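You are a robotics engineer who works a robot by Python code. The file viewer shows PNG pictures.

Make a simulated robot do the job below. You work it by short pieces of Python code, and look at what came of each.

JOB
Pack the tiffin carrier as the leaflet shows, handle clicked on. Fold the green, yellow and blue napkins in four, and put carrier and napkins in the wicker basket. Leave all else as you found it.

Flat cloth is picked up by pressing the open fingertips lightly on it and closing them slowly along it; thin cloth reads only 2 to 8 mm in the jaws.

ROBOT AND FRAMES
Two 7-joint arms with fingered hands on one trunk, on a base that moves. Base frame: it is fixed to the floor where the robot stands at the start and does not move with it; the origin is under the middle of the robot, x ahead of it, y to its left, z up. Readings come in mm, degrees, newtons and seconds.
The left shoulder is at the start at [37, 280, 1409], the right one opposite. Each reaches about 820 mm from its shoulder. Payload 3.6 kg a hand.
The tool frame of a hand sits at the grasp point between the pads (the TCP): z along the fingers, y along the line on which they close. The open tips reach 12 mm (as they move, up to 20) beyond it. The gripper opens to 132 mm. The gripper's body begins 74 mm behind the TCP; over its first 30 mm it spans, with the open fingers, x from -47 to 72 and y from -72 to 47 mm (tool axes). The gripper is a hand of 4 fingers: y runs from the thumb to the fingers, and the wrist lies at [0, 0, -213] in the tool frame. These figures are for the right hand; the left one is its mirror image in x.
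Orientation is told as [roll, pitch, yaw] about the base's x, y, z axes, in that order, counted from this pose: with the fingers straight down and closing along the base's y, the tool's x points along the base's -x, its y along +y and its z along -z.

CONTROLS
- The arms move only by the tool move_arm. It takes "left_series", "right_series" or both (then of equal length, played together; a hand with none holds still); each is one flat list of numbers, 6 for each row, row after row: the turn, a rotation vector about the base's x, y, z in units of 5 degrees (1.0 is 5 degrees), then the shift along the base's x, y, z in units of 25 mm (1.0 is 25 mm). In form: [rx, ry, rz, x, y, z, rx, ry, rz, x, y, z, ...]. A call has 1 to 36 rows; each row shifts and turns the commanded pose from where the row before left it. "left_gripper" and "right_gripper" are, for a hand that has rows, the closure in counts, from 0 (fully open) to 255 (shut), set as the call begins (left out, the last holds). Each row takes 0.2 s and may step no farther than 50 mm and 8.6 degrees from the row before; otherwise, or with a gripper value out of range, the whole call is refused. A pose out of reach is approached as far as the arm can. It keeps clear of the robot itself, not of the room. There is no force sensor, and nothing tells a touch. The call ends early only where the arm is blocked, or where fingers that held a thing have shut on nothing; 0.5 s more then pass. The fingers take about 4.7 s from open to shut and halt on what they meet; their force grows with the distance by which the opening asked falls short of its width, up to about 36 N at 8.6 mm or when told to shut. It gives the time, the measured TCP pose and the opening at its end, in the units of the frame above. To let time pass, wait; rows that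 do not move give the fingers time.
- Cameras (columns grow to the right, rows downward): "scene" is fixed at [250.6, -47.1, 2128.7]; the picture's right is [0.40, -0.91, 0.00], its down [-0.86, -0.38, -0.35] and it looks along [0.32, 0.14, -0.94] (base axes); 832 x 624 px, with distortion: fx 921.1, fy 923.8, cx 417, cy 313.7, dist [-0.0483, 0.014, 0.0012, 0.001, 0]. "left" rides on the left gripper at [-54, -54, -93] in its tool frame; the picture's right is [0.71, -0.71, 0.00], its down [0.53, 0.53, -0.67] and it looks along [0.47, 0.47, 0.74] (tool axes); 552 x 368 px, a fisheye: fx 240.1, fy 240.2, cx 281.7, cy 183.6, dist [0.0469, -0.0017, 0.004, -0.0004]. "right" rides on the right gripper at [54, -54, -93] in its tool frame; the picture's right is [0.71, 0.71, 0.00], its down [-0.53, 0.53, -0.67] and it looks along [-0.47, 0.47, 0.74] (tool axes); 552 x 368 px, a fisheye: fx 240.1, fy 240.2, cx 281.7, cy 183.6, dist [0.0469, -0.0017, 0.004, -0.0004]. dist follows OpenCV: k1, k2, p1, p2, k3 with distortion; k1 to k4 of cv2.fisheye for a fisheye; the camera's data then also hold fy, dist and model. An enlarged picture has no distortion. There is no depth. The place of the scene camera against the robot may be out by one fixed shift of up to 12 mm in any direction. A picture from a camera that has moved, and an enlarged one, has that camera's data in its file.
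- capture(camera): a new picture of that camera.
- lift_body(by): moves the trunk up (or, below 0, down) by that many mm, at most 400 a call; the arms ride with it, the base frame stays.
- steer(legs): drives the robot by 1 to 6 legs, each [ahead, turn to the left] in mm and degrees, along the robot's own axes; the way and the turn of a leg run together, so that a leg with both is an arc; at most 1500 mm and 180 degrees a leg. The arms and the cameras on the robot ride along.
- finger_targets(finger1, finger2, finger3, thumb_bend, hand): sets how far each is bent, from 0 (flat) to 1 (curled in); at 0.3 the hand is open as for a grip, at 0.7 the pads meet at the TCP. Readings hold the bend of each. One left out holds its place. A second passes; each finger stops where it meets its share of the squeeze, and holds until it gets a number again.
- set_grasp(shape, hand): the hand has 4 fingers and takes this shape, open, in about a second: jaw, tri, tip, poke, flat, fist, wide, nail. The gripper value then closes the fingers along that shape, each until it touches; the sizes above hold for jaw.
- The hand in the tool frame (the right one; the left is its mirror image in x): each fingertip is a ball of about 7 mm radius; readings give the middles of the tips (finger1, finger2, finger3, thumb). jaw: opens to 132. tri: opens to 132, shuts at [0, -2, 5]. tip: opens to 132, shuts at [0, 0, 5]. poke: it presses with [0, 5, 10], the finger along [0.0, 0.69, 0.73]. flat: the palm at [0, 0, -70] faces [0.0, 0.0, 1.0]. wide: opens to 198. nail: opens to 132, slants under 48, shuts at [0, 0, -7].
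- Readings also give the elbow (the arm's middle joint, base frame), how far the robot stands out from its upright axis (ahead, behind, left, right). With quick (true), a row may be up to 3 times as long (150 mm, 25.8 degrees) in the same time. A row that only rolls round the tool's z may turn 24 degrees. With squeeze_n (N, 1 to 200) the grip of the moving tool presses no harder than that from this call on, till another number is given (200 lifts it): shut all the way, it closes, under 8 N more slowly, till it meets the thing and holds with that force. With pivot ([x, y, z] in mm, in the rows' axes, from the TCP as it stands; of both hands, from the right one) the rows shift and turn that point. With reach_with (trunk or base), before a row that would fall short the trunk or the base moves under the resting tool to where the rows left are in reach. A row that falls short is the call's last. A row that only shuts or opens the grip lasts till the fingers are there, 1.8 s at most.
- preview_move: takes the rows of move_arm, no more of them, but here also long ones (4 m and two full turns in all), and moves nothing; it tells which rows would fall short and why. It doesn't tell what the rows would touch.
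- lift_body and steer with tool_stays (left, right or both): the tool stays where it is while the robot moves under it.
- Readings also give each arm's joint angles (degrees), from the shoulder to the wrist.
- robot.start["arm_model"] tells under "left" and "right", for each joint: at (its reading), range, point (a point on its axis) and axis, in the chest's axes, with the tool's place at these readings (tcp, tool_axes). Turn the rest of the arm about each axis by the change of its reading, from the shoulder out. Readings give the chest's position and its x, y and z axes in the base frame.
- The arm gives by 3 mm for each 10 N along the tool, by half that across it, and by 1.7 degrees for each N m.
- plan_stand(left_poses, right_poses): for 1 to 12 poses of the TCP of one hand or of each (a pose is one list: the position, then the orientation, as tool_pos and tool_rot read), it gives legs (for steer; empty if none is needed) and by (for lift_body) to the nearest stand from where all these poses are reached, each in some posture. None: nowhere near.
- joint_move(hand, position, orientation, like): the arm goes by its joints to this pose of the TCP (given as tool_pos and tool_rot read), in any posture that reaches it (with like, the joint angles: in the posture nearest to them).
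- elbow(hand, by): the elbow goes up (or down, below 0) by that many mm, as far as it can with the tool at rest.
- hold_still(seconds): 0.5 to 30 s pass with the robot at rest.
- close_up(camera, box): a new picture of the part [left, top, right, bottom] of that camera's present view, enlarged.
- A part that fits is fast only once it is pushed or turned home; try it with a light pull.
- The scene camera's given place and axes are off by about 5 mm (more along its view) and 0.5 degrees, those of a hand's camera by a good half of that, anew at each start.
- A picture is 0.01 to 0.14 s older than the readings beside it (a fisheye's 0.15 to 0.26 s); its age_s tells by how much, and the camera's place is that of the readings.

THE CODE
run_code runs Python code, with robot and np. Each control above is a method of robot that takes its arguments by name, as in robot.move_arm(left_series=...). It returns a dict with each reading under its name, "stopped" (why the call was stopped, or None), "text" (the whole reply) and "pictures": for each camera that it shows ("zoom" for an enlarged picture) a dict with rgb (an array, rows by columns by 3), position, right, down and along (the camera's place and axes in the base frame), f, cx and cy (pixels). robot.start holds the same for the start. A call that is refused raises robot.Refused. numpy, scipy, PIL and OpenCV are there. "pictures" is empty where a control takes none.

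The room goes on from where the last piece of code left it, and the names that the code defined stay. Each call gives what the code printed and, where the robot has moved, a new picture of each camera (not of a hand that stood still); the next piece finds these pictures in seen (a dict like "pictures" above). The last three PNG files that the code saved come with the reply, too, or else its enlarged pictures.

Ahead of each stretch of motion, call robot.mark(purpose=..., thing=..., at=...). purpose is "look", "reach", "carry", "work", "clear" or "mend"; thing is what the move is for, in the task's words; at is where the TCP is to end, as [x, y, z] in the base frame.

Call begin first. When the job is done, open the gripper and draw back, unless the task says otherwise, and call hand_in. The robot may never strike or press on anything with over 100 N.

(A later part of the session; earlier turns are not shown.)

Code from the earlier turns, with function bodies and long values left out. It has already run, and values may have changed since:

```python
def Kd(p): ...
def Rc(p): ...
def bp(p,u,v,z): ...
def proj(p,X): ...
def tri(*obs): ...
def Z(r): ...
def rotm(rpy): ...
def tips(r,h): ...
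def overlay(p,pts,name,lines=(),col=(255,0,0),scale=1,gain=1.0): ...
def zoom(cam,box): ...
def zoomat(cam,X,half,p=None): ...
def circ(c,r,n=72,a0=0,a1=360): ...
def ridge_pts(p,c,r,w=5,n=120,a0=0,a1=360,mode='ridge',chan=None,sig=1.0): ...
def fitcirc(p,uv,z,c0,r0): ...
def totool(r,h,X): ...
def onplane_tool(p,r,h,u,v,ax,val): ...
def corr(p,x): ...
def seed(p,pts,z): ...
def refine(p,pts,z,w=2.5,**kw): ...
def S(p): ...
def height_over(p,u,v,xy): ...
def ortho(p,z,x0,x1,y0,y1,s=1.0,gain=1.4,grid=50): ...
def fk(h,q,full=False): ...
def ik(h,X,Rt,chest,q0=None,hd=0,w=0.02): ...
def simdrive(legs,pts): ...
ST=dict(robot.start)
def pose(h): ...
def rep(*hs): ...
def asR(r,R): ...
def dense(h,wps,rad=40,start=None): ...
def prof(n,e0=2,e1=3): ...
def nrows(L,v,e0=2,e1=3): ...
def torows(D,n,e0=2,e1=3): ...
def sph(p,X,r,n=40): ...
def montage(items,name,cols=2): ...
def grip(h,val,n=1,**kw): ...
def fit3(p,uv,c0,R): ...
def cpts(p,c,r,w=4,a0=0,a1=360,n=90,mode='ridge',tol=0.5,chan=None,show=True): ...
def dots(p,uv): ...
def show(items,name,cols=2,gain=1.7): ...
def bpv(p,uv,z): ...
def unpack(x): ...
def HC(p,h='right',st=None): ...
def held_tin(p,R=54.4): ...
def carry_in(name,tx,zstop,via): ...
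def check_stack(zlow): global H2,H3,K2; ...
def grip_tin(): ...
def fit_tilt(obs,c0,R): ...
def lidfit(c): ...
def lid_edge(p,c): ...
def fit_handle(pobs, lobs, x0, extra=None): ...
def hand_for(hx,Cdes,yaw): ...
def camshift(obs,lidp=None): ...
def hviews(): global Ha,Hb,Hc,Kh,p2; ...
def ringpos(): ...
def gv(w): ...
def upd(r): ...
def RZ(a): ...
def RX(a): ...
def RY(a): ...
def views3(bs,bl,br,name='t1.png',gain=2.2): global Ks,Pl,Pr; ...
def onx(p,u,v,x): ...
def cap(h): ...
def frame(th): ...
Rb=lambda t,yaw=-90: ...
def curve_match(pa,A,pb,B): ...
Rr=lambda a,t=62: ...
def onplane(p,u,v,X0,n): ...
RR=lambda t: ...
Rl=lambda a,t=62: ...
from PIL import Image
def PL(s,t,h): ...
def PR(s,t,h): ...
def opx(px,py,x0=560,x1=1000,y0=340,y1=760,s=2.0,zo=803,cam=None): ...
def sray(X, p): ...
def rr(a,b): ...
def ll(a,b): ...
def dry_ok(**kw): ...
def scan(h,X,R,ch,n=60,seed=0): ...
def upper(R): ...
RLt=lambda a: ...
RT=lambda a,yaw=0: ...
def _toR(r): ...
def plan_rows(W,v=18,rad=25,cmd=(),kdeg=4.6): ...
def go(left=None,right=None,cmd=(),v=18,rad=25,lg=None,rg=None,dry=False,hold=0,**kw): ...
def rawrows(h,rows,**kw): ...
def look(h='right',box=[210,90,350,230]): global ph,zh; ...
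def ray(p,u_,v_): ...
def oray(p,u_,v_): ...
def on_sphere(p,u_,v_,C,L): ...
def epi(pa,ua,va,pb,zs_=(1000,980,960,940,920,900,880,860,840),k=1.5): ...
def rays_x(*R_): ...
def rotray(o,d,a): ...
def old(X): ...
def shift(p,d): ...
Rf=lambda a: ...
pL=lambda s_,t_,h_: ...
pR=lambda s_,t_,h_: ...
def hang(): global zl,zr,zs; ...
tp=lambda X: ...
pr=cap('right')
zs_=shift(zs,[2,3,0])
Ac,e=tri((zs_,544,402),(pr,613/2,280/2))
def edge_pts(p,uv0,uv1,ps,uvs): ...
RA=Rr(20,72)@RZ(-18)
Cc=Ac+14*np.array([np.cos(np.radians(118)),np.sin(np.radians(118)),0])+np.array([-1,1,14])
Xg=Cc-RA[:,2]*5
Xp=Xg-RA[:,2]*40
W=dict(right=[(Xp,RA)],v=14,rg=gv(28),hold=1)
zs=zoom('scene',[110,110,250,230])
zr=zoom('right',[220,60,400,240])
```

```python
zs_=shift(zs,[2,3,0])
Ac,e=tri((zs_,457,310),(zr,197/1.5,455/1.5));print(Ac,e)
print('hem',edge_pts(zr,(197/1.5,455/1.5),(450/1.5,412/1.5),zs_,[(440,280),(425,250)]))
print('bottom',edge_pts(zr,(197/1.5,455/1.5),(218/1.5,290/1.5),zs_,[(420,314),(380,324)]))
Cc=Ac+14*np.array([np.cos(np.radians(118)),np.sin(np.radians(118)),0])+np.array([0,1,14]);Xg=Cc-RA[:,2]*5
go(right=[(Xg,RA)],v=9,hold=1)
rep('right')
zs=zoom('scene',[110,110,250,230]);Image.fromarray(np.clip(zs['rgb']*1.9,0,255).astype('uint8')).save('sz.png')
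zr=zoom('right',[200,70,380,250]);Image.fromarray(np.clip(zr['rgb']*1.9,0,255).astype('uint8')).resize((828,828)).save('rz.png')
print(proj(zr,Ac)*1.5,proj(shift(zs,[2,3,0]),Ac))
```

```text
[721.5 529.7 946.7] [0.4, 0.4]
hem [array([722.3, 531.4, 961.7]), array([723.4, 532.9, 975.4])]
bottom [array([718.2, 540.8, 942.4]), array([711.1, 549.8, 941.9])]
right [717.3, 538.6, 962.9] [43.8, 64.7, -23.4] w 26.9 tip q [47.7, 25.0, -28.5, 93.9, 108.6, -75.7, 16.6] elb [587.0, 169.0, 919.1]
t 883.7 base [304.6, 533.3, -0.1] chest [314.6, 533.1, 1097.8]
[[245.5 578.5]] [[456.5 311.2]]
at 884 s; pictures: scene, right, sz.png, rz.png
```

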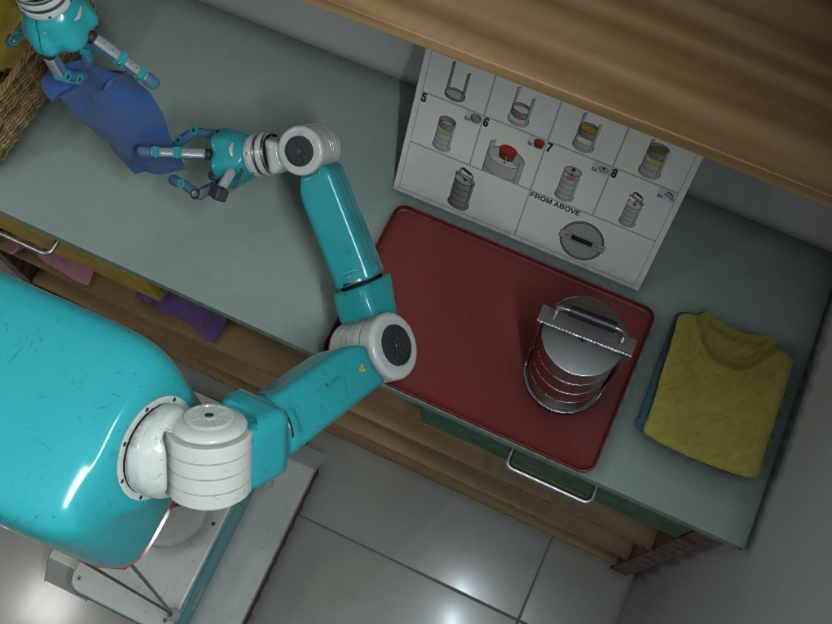

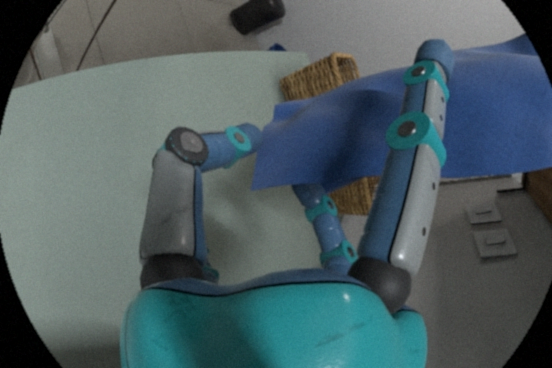

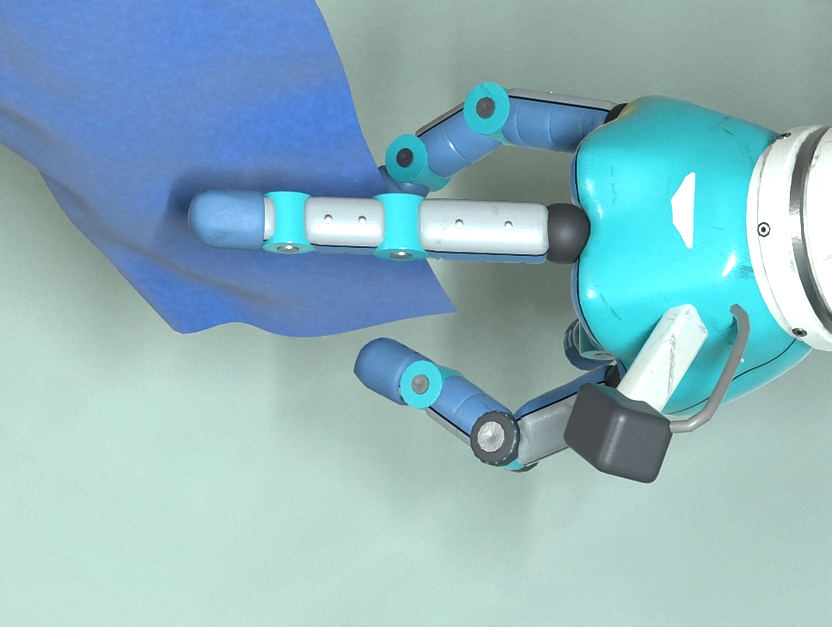

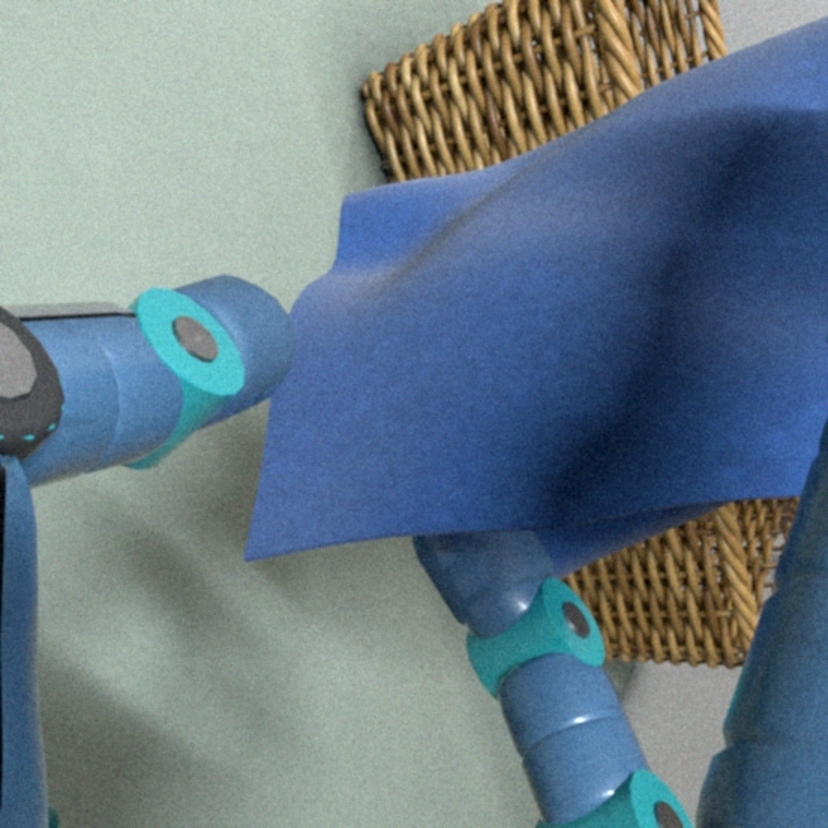

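```python
robot.mark(purpose='mend',thing='blue napkin',at=[690,425,1185])
grip('right',255,n=1,squeeze_n=25)
rep('right');print(ST['right_fingertips'])
zr=zoom('right',[210,90,370,250]);Image.fromarray(np.clip(zr['rgb']*1.9,0,255).astype('uint8')).resize((828,828)).save('rz.png')
W=dict(right=[([690,470,1020],Rr(10,48)),([665,425,1100],Rr(0,20)),([680,425,1185],[0,0,-90])],left=[([708,603,1160],[0,0,95]),([712,612,1125],[0,0,95]),([705,610,1085],Rl(5,15))],v=18,rad=30)
print(dry_ok(**W))
```

```text
right [716.7, 539.1, 962.6] [43.9, 64.7, -23.4] w 0.0 tip q [47.7, 25.0, -28.6, 94.0, 108.5, -75.6, 16.6] elb [587.0, 169.0, 917.9]
t 885.2 base [304.6, 533.3, -0.1] chest [314.6, 533.0, 1097.8]
[[90.8, -0.4, -4.8], [-0.2, 5.4, 6.4], [-90.7, -0.4, -5.3], [0.0, -6.2, 5.8]]
every row is in reach
left fingertips at the last pose, as now bent (base frame): [[696.0, 704.0, 1069.0], [697.0, 608.0, 1080.0], [712.0, 520.0, 1119.0], [711.0, 609.0, 1081.0]]
right fingertips at the last pose, as now bent (base frame): [[680.0, 508.0, 1184.0], [684.0, 425.0, 1180.0], [680.0, 342.0, 1184.0], [675.0, 425.0, 1180.0]] 24

True
at 886 s; pictures: scene, right, rz.png
```

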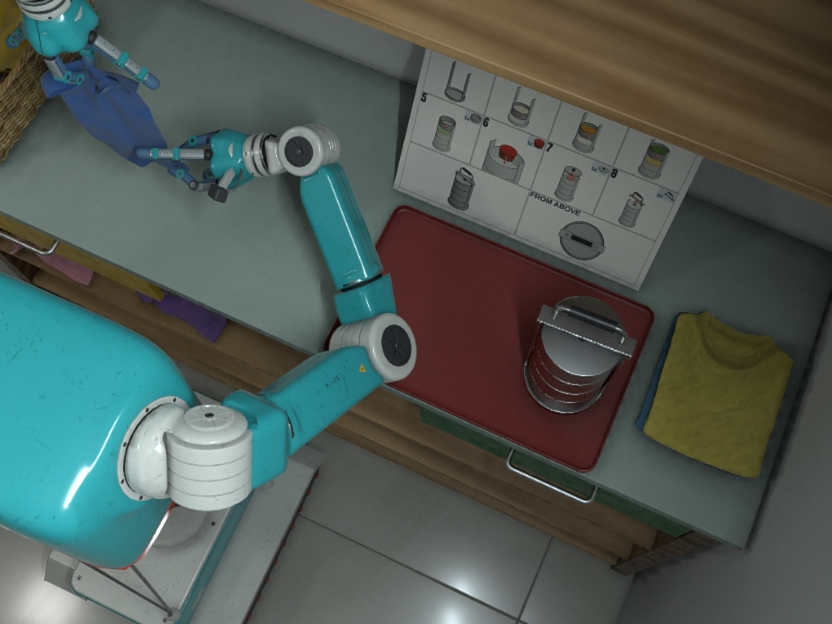

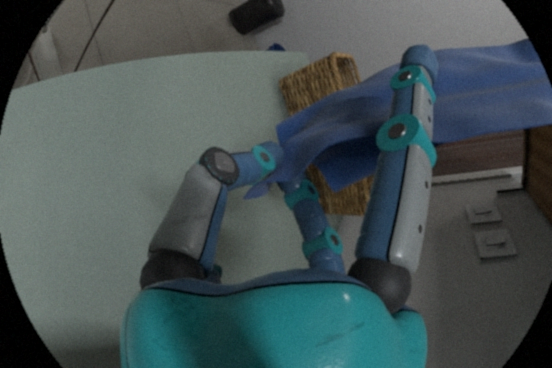

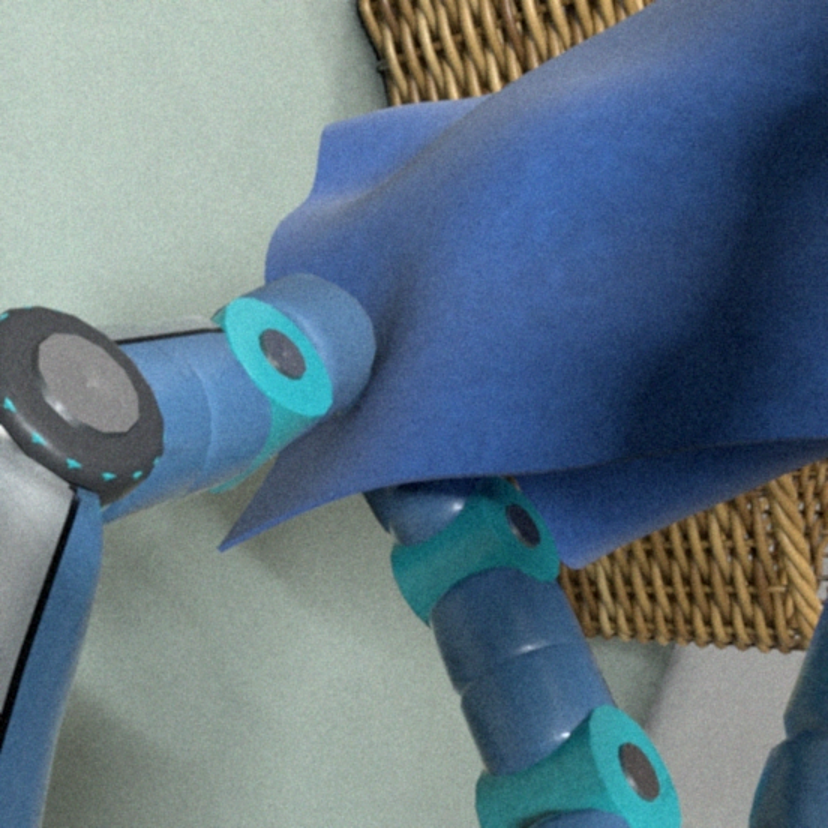

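```python
go(**W)
robot.mark(purpose='mend',thing='blue napkin',at=[675,615,1010])
grip('left',gv(28),n=1)
W=dict(left=[([690,625,1060],Rl(7,40)),([675,612,1005],Rl(8,66))],right=[([686,425,1185],[0,0,-90]),([690,425,1185],[0,0,-90])],v=22,rad=25,hold=4)
if dry_ok(**W): go(**W)
rep('left','right')
zs=zoom('scene',[140,90,330,280]);Image.fromarray(np.clip(zs['rgb']*1.7,0,255).astype('uint8')).save('sz.png')
pl=cap('left');Image.fromarray(np.clip(pl['rgb']*1.8,0,255).astype('uint8')).resize((1104,736)).save('l.png')
pr=cap('right');Image.fromarray(np.clip(pr['rgb']*1.6,0,255).astype('uint8')).resize((1104,736)).save('r.png')
```

```text
every row is in reach
left fingertips at the last pose, as now bent (base frame): [[668.0, 658.0, 921.0], [654.0, 605.0, 1003.0], [679.0, 582.0, 1097.0], [696.0, 610.0, 1003.0]]
right fingertips at the last pose, as now bent (base frame): [[689.0, 506.0, 1183.0], [692.0, 425.0, 1180.0], [689.0, 344.0, 1183.0], [684.0, 425.0, 1180.0]] 17

left [674.8, 612.0, 1005.6] [0.1, 66.3, 98.2] w 28.3 tip q [91.5, 78.1, -93.2, 133.2, -27.1, 10.0, 25.4] elb [536.1, 1056.0, 1187.0]
right [689.1, 425.0, 1185.3] [0.0, 0.0, -90.1] w 0.0 tip q [122.1, 49.6, -70.7, 90.7, 125.1, -105.6, 74.6] elb [591.9, 168.1, 1306.0]
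t 896.9 base [304.6, 533.3, -0.1] chest [314.7, 533.3, 1097.1]
at 898 s; pictures: scene, right, left, sz.png, l.png, r.png
```

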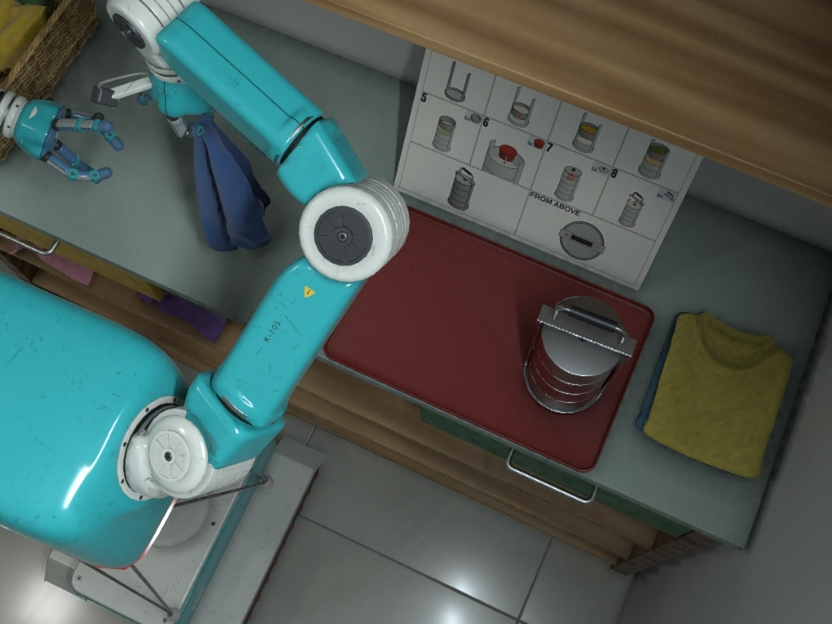

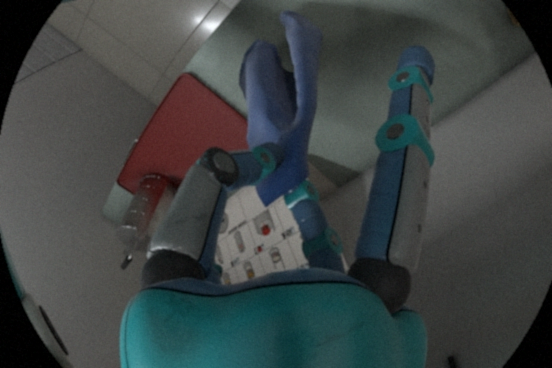

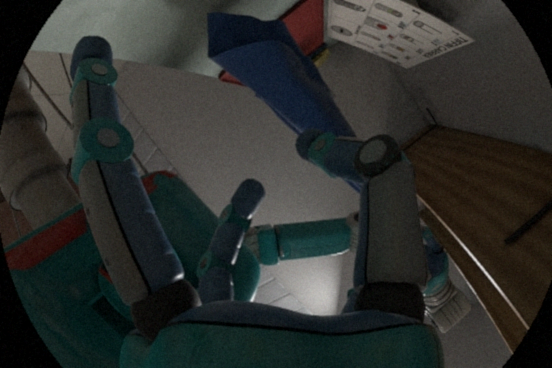

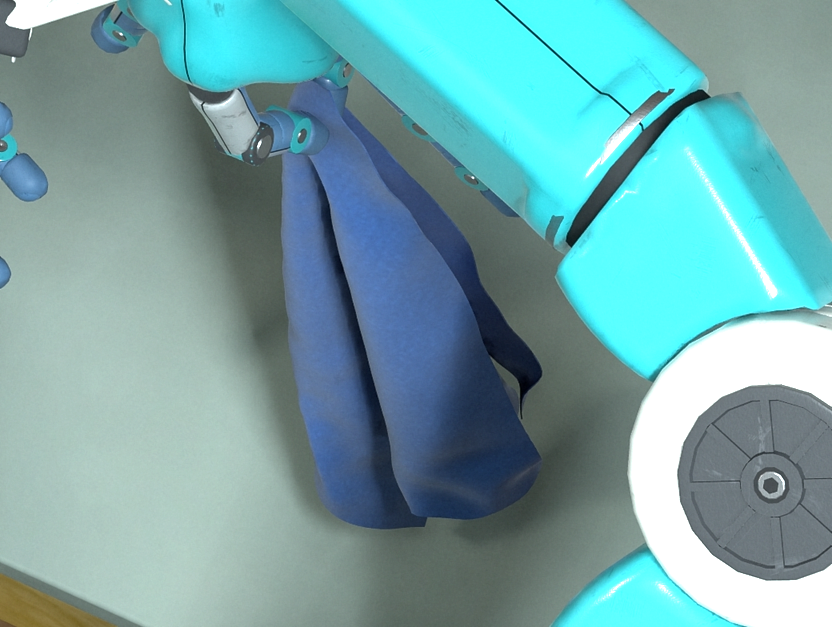

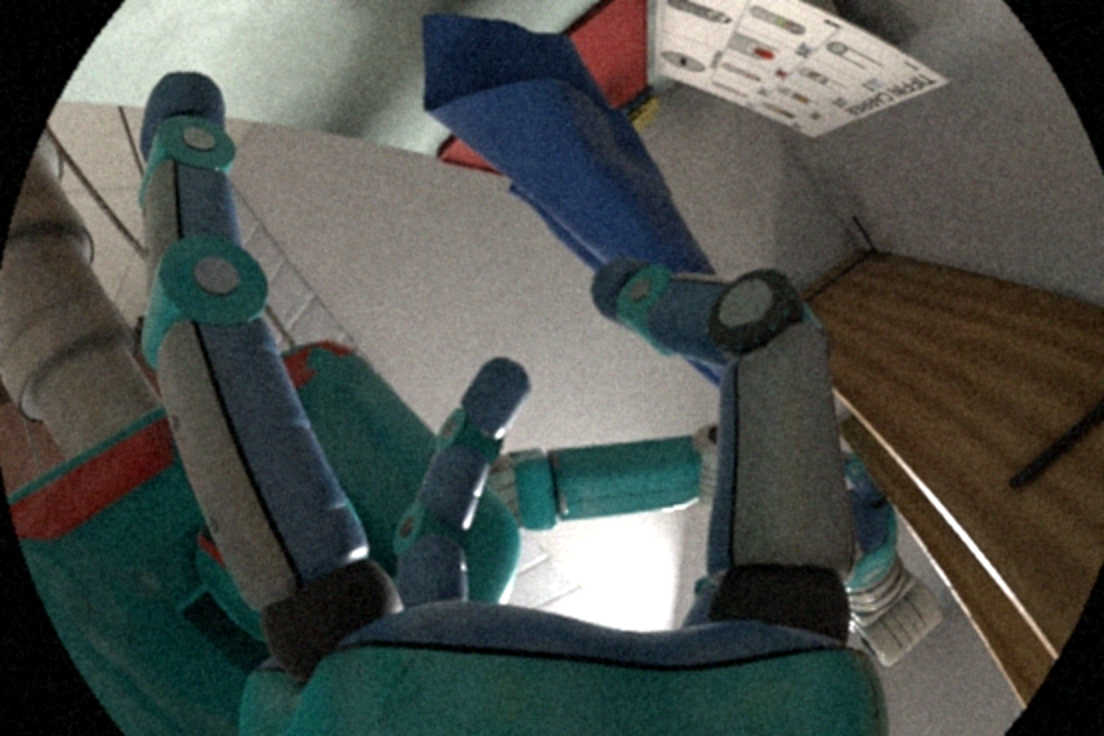

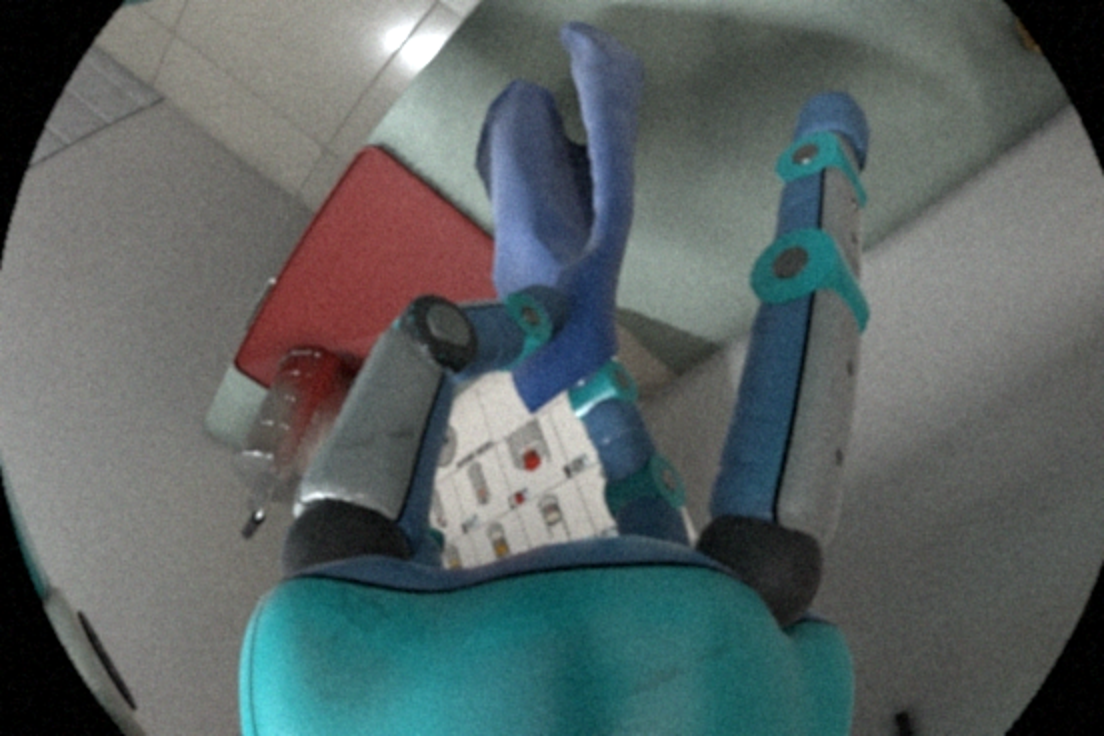

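```python
zs=zoom('scene',[185,170,290,265]);Image.fromarray(np.clip(zs['rgb']*2.2,0,255).astype('uint8')).save('sz.png')
zl=zoom('left',[195,0,345,150]);Image.fromarray(np.clip(zl['rgb']*3.0,0,255).astype('uint8')).resize((828,828)).save('lz.png')
zr=zoom('right',[220,0,360,140]);Image.fromarray(np.clip(zr['rgb']*2.0,0,255).astype('uint8')).resize((828,828)).save('rz.png')
```

```text
at 900 s; pictures: sz.png, lz.png, rz.png
```

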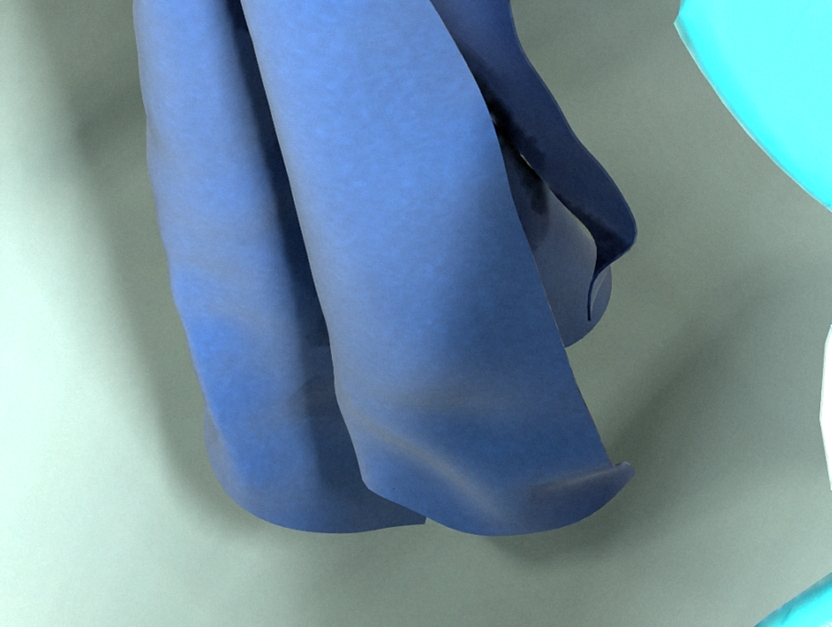

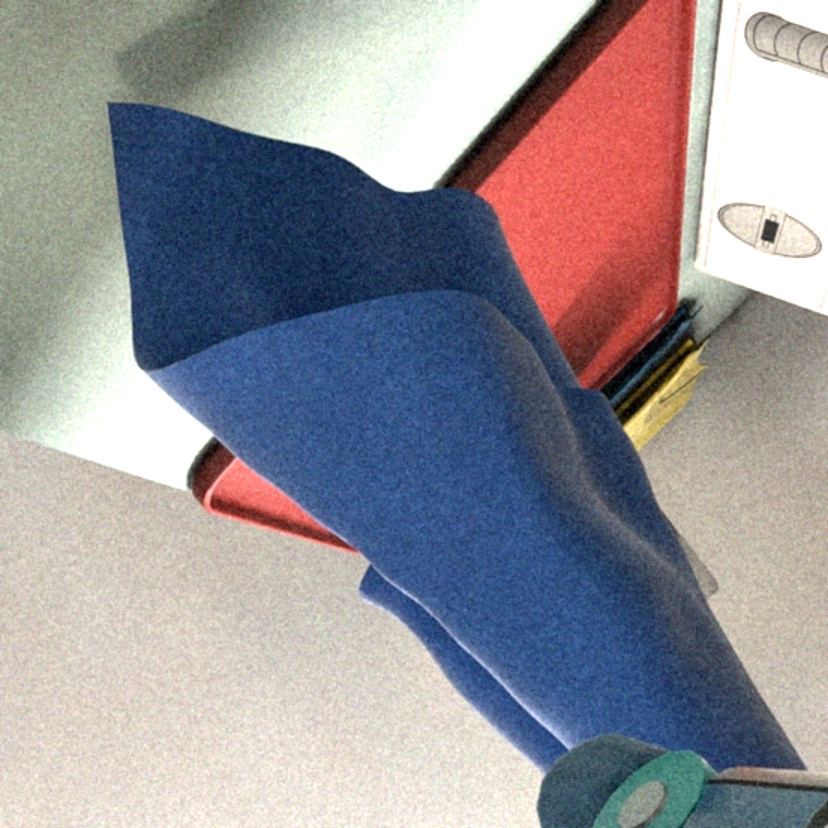

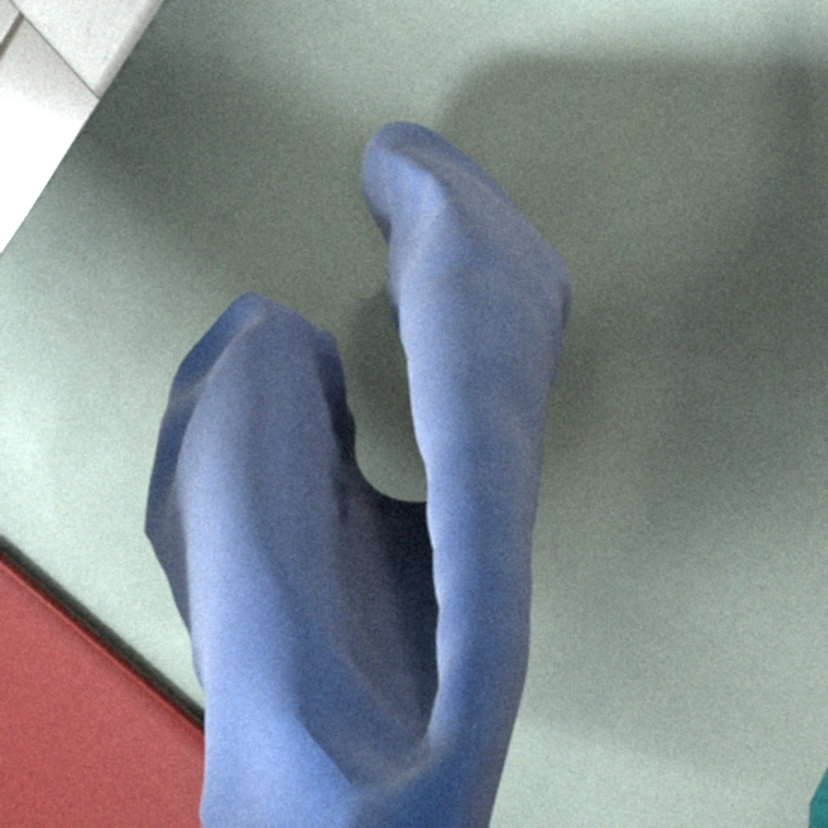

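```python
zs_=shift(zs,[3,3,0]);Xr=pose('right')[0];P0_=Xr-[0,0,5]
print('B',tri((zs_,425,523),(zl,108/1.5,103/1.5)))
print('F',tri((zs_,630,465),(zr,146/1.5,528/1.5)))
print('lobe2',tri((zs_,365,487),(zl,360/1.5,590/1.5),(zr,250/1.5,295/1.5)))
for nm,uv in (('F',(630,465)),('F-bottom',(560,525)),('F-b2',(490,535)),('G',(590,320)),('Gk',(635,235)),('Gk2',(598,275)),('inner',(608,300))):
    for L in (255,265):
        X=on_sphere(zs_,*uv,P0_,L)[-1];print(nm,L,X,(X-Xr)[:2].round(0),(proj(zl,X)[0]*1.5).round(0),(proj(zr,X)[0]*1.5).round(0))
```

```text
B (array([684.1, 451.8, 812.2]), [0.5, 0.5])
F (array([662.6, 364.8, 956.8]), [3.4, 3.4])
lobe2 (array([647.9, 424.2, 927.1]), [0.5, 2.6, 3.0])
F 255 [675.  372.7 931.1] [-14. -52.] [464. 552.] [212. 523.]
F 265 [678.9 376.6 920. ] [-10. -48.] [449. 516.] [234. 512.]
F-bottom 255 [656.  380.  931.5] [-33. -45.] [419. 593.] [178. 457.]
F-bottom 265 [659.8 384.  920.1] [-29. -41.] [401. 557.] [201. 446.]
F-b2 255 [648.1 393.  930.7] [-41. -32.] [390. 607.] [185. 400.]
F-b2 265 [651.8 397.1 919.4] [-37. -28.] [371. 570.] [208. 390.]
G 255 [704.1 398.1 927.2] [ 15. -27.] [511. 466.] [338. 528.]
G 265 [707.9 401.9 917. ] [ 19. -23.] [496. 426.] [356. 518.]
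Gk 255 [725.8 397.7 929.4] [ 37. -27.] [572. 416.] [386. 582.]
Gk 265 [729.7 401.4 919.5] [ 41. -24.] [559. 375.] [402. 571.]
Gk2 255 [714.4 401.3 927.7] [ 25. -24.] [537. 439.] [369. 545.]
Gk2 265 [718.3 405.1 917.7] [ 29. -20.] [523. 398.] [386. 535.]
inner 255 [709.8 396.5 927.7] [ 21. -28.] [527. 454.] [348. 546.]
inner 265 [713.7 400.2 917.6] [ 25. -25.] [514. 413.] [365. 536.]
at 900 s; pictures: none, as the robot has not moved
```

```python
RB=Rl(10,72)@RZ(-18)
robot.mark(purpose='mend',thing='blue napkin',at=[708,530,972])
W=dict(right=[([685,425,1185],[0,0,-18]),([680,425,1185],[0,0,54])],left=[([690,580,990],Rl(9,69)@RZ(-9)),([708,532,972],RB)],v=24,hold=4)
if dry_ok(**W): go(**W)
rep('left','right')
zs=zoom('scene',[140,110,310,280]);Image.fromarray(np.clip(zs['rgb']*1.9,0,255).astype('uint8')).save('sz.png')
zl=zoom('left',[190,10,400,220]);Image.fromarray(np.clip(zl['rgb']*2.8,0,255).astype('uint8')).resize((828,828)).save('lz.png')
zr=zoom('right',[210,0,370,220]);Image.fromarray(np.clip(zr['rgb']*2.0,0,255).astype('uint8')).resize((828,828)).save('rz.png')
print(proj(zl,[722,458,931])*1.5,proj(shift(zs,[5,2,0]),[722,458,931]))
```

```text
every row is in reach
left fingertips at the last pose, as now bent (base frame): [[673.0, 563.0, 887.0], [690.0, 522.0, 976.0], [741.0, 518.0, 1061.0], [729.0, 532.0, 964.0]]
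right fingertips at the last pose, as now bent (base frame): [[631.0, 358.0, 1184.0], [677.0, 427.0, 1180.0], [728.0, 492.0, 1184.0], [684.0, 422.0, 1180.0]] 34

left [708.5, 532.1, 971.1] [43.5, 64.9, 146.3] w 28.3 tip q [84.1, 59.3, -90.1, 123.5, -19.5, -1.9, 31.7] elb [605.0, 997.0, 1132.0]
right [680.1, 424.8, 1185.0] [0.1, 0.2, 54.1] w 0.0 tip q [122.2, 50.1, -70.0, 92.4, 125.9, -105.5, -68.0] elb [591.1, 166.1, 1307.0]
t 906.8 base [304.6, 533.3, -0.1] chest [314.8, 533.2, 1097.1]
[[326.4 390.8]] [[440.9 307.8]]
at 907 s; pictures: scene, right, left, sz.png, lz.png, rz.png
```

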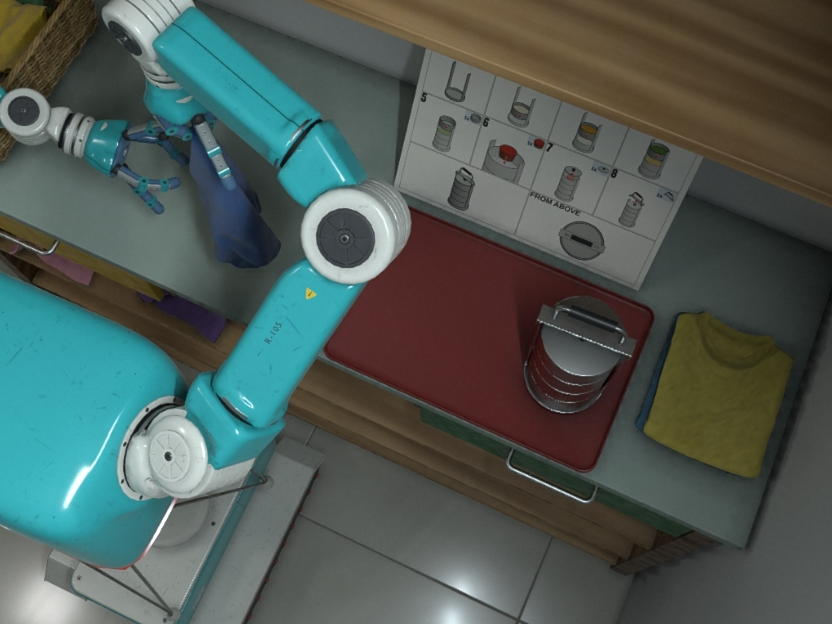

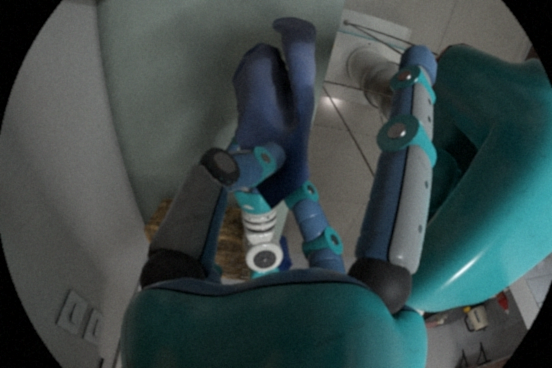

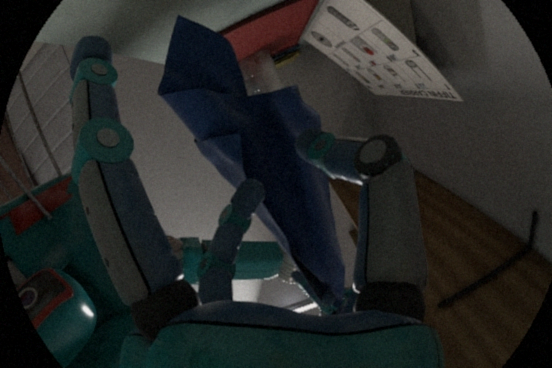

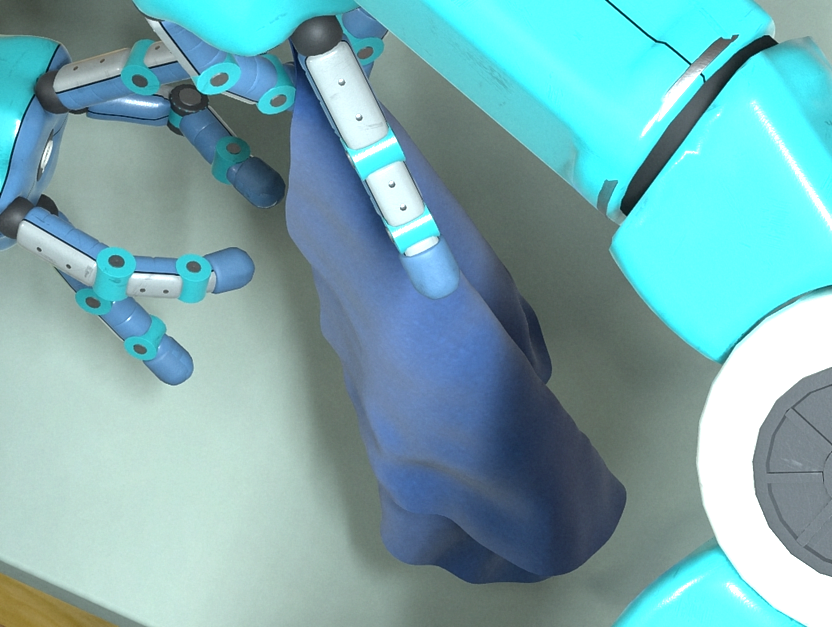

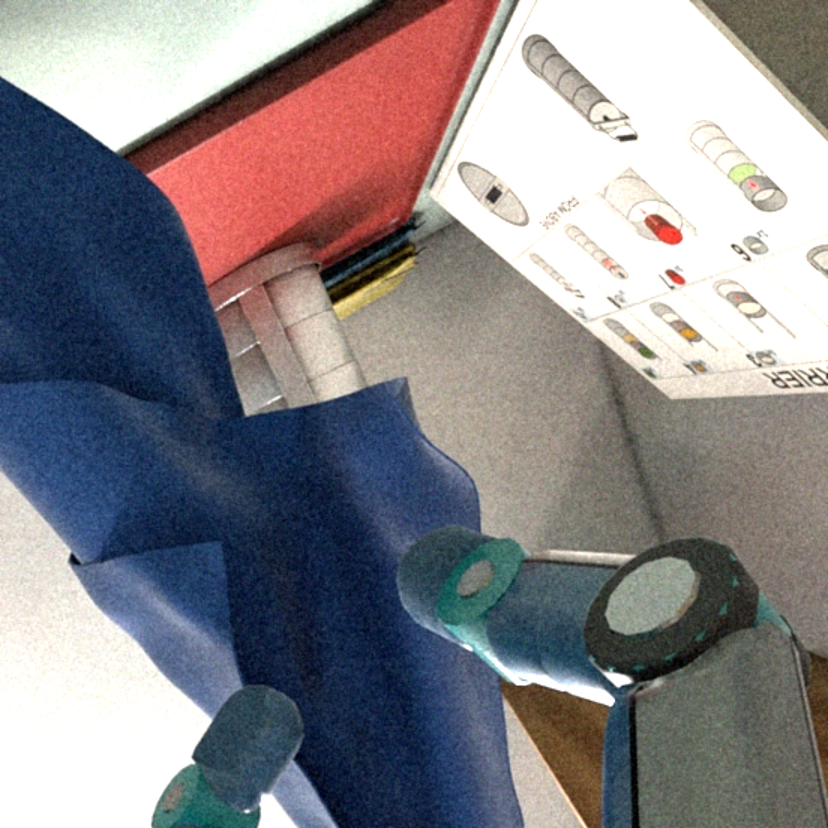

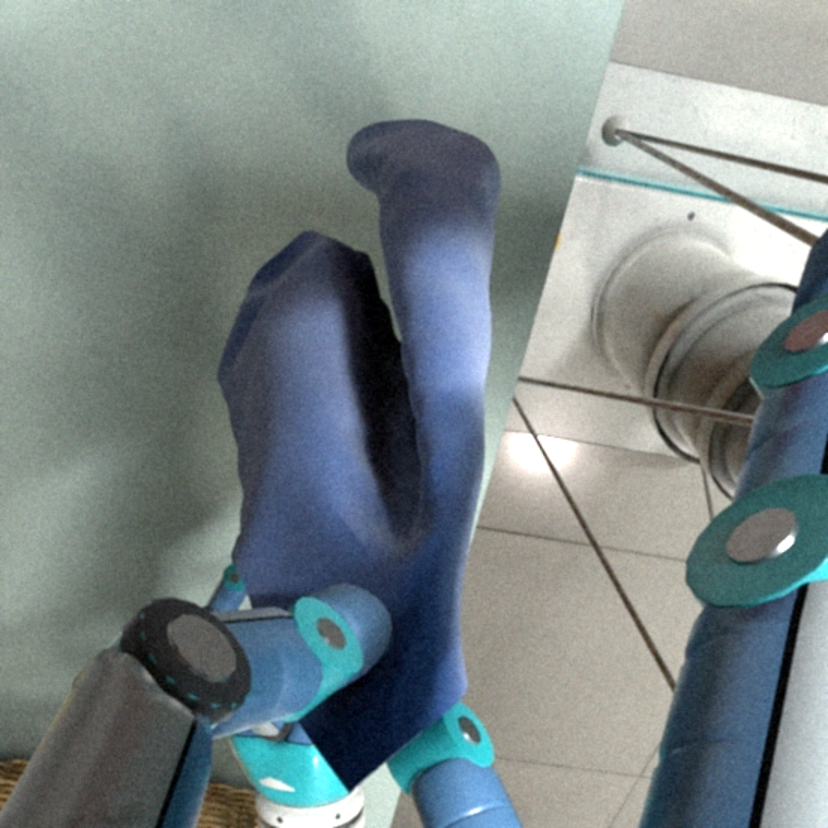

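```python
def stack(cam,box,n=6):
    ims=[zoom(cam,box) for _ in range(n)];z_=dict(ims[-1]);z_['rgb']=np.mean([i['rgb'].astype(float) for i in ims],0);return z_
def show(z_,name,g=3.,size=(828,828),gam=1.):
    a_=np.clip(z_['rgb']*g/255.,0,1)**gam*255;Image.fromarray(a_.astype('uint8')).resize(size).save(name)
zl=stack('left',[175,55,335,215]);show(zl,'lz.png',4.5)
zl3=stack('left',[200,150,370,320]);show(zl3,'lz2.png',4.5)
```

```text
at 907 s; pictures: lz.png, lz2.png
```

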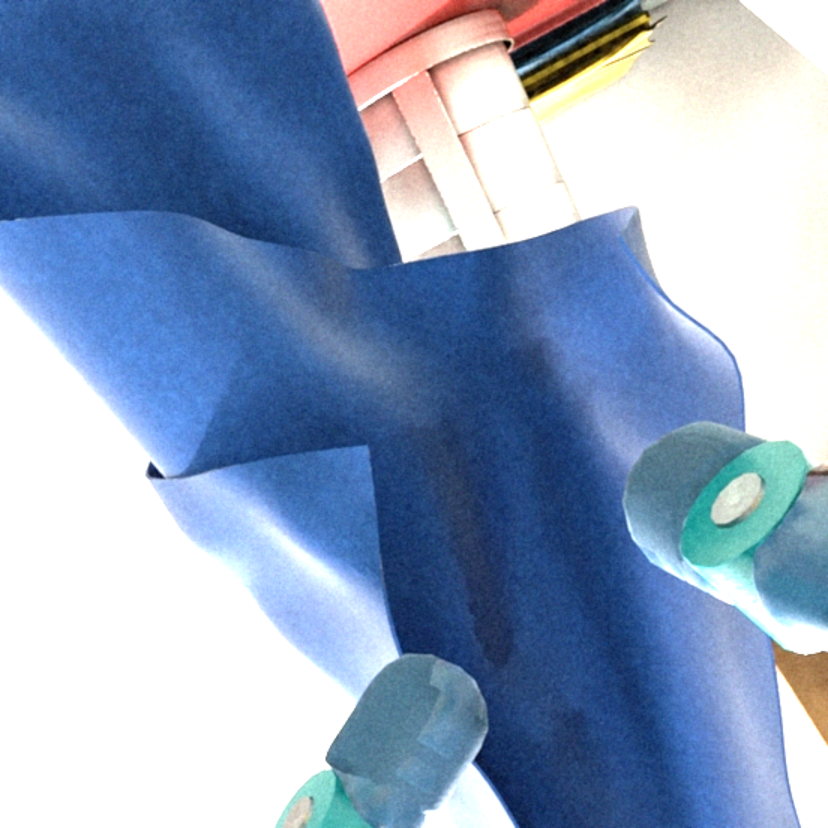

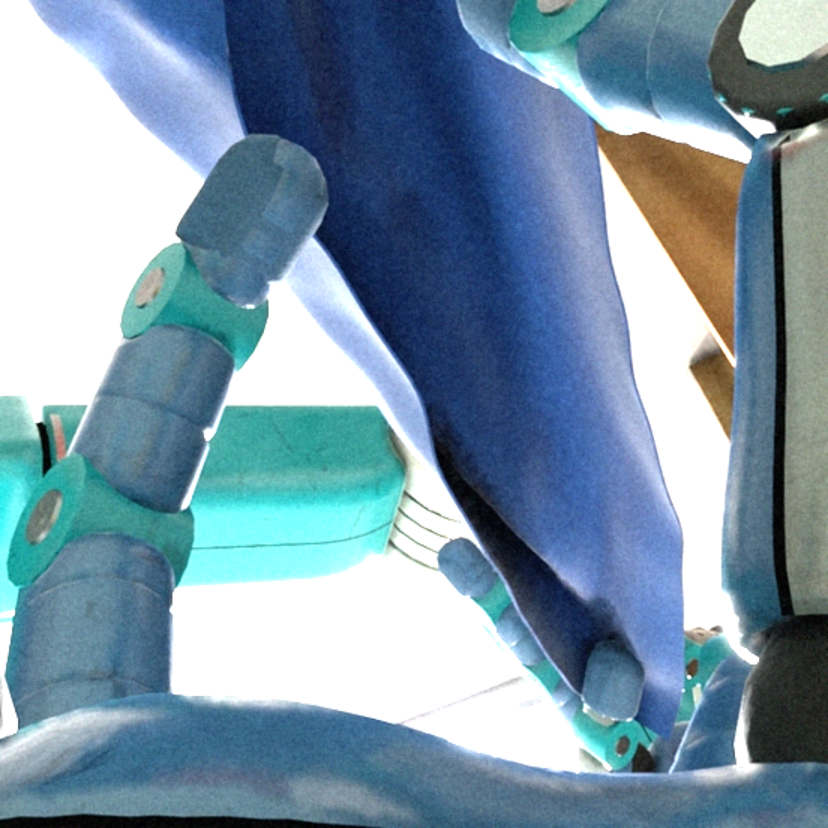

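```python
Xr2=pose('right')[0];P0_=Xr2-[0,0,5]
for nm,uv in (('tip',(622,235)),('bk',(636,207)),('e1',(660,290)),('e2',(735,355)),('bottom',(500,246))):
    o,d=oray(zl,uv[0]/1.5,uv[1]/1.5)
    print(nm,[((o+d*(y-o[1])/d[1]).round(0).tolist(),round(float(np.linalg.norm(o+d*(y-o[1])/d[1]-P0_))),(proj(zr,o+d*(y-o[1])/d[1])[0]*1.5).round(0).tolist()) for y in (490,470,450,430,410)])
def oldray(X,cam):
    o=np.array(cam,float);d=np.array(X,float)-o;d/=np.linalg.norm(d);return Xr2+RZ(144)@(o-Xr),RZ(144)@d
print(rays_x(oldray([675,372.7,931.1],np.array(zs['position'])+[3,3,0]),oray(zl,622/1.5,235/1.5)))
print(rays_x(oldray([704.1,398.1,927.2],np.array(zs['position'])+[3,3,0]),oray(zl,368/1.5,446/1.5)))
print(tri((zl,735/1.5,355/1.5),(zr,218/1.5,378/1.5)),tri((zl,622/1.5,235/1.5),(zr,218/1.5,378/1.5)))
```

```text
tip [([734.0, 490.0, 939.0], 256, [238.0, 433.0]), ([735.0, 470.0, 939.0], 251, [236.0, 389.0]), ([737.0, 450.0, 939.0], 248, [234.0, 340.0]), ([738.0, 430.0, 940.0], 247, [232.0, 288.0]), ([739.0, 410.0, 940.0], 247, [230.0, 230.0])]
bk [([737.0, 490.0, 936.0], 259, [232.0, 430.0]), ([739.0, 470.0, 936.0], 255, [229.0, 385.0]), ([740.0, 450.0, 936.0], 252, [226.0, 337.0]), ([742.0, 430.0, 937.0], 251, [223.0, 284.0]), ([744.0, 410.0, 937.0], 252, [219.0, 226.0])]
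e1 [([736.0, 490.0, 947.0], 248, [231.0, 440.0]), ([737.0, 470.0, 949.0], 243, [228.0, 395.0]), ([739.0, 450.0, 950.0], 239, [225.0, 347.0]), ([740.0, 430.0, 952.0], 236, [222.0, 294.0]), ([742.0, 410.0, 953.0], 236, [218.0, 235.0])]
e2 [([742.0, 490.0, 959.0], 238, [214.0, 449.0]), ([744.0, 470.0, 963.0], 231, [207.0, 404.0]), ([746.0, 450.0, 966.0], 226, [200.0, 355.0]), ([749.0, 430.0, 969.0], 222, [192.0, 301.0]), ([751.0, 410.0, 972.0], 220, [184.0, 240.0])]
bottom [([719.0, 490.0, 933.0], 259, [272.0, 433.0]), ([718.0, 470.0, 932.0], 255, [277.0, 390.0]), ([717.0, 450.0, 932.0], 252, [281.0, 343.0]), ([717.0, 430.0, 932.0], 251, [286.0, 292.0]), ([716.0, 410.0, 931.0], 252, [291.0, 237.0])]
(array([732.1, 460. , 941.1]), [4.3, 4.3])
(array([688.3, 458.1, 948.1]), [5.9, 5.9])
(array([742.4, 458.9, 963.6]), [2.9, 2.9]) (array([739.3, 466. , 939.8]), [3.8, 3.8])
at 907 s; pictures: none, as the robot has not moved
```

```python
zl_old=zl;RB=Rl(4,72)@RZ(-16)
Cc=np.array([741,446,952.]);Xg=Cc-RB[:,2]*5;Xp=Xg-RB[:,2]*40
robot.mark(purpose='mend',thing='blue napkin',at=[float(x) for x in Xg])
W=dict(left=[(Xp,RB)],v=11,hold=2)
if dry_ok(**W): go(**W)
rep('left')
zl=stack('left',[200,50,370,220]);show(zl,'lz.png',4.)
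zr=stack('right',[200,0,380,180]);show(zr,'rz.png',2.2)
print(proj(zl,[[736,462,939],[743,459,964]])*1.5,proj(zr,tips(ST,'left'))*1.5)
```

```text
every row is in reach
left fingertips at the last pose, as now bent (base frame): [[709.0, 523.0, 881.0], [718.0, 480.0, 970.0], [766.0, 470.0, 1057.0], [758.0, 487.0, 959.0]] 9

left [738.3, 488.4, 966.0] [40.8, 66.1, 137.2] w 28.3 tip q [83.4, 49.2, -86.4, 108.9, -20.4, 9.1, 29.7] elb [632.8, 954.0, 1112.0]
t 908.8 base [304.6, 533.3, -0.1] chest [314.8, 533.2, 1097.1]
[[303.1 371.9]
 [435.6 507.7]] [[274.6 547.3]
 [238.2 530.3]
 [ 31.7 594.7]
 [134.  517.8]]
at 909 s; pictures: scene, left, lz.png, rz.png
```

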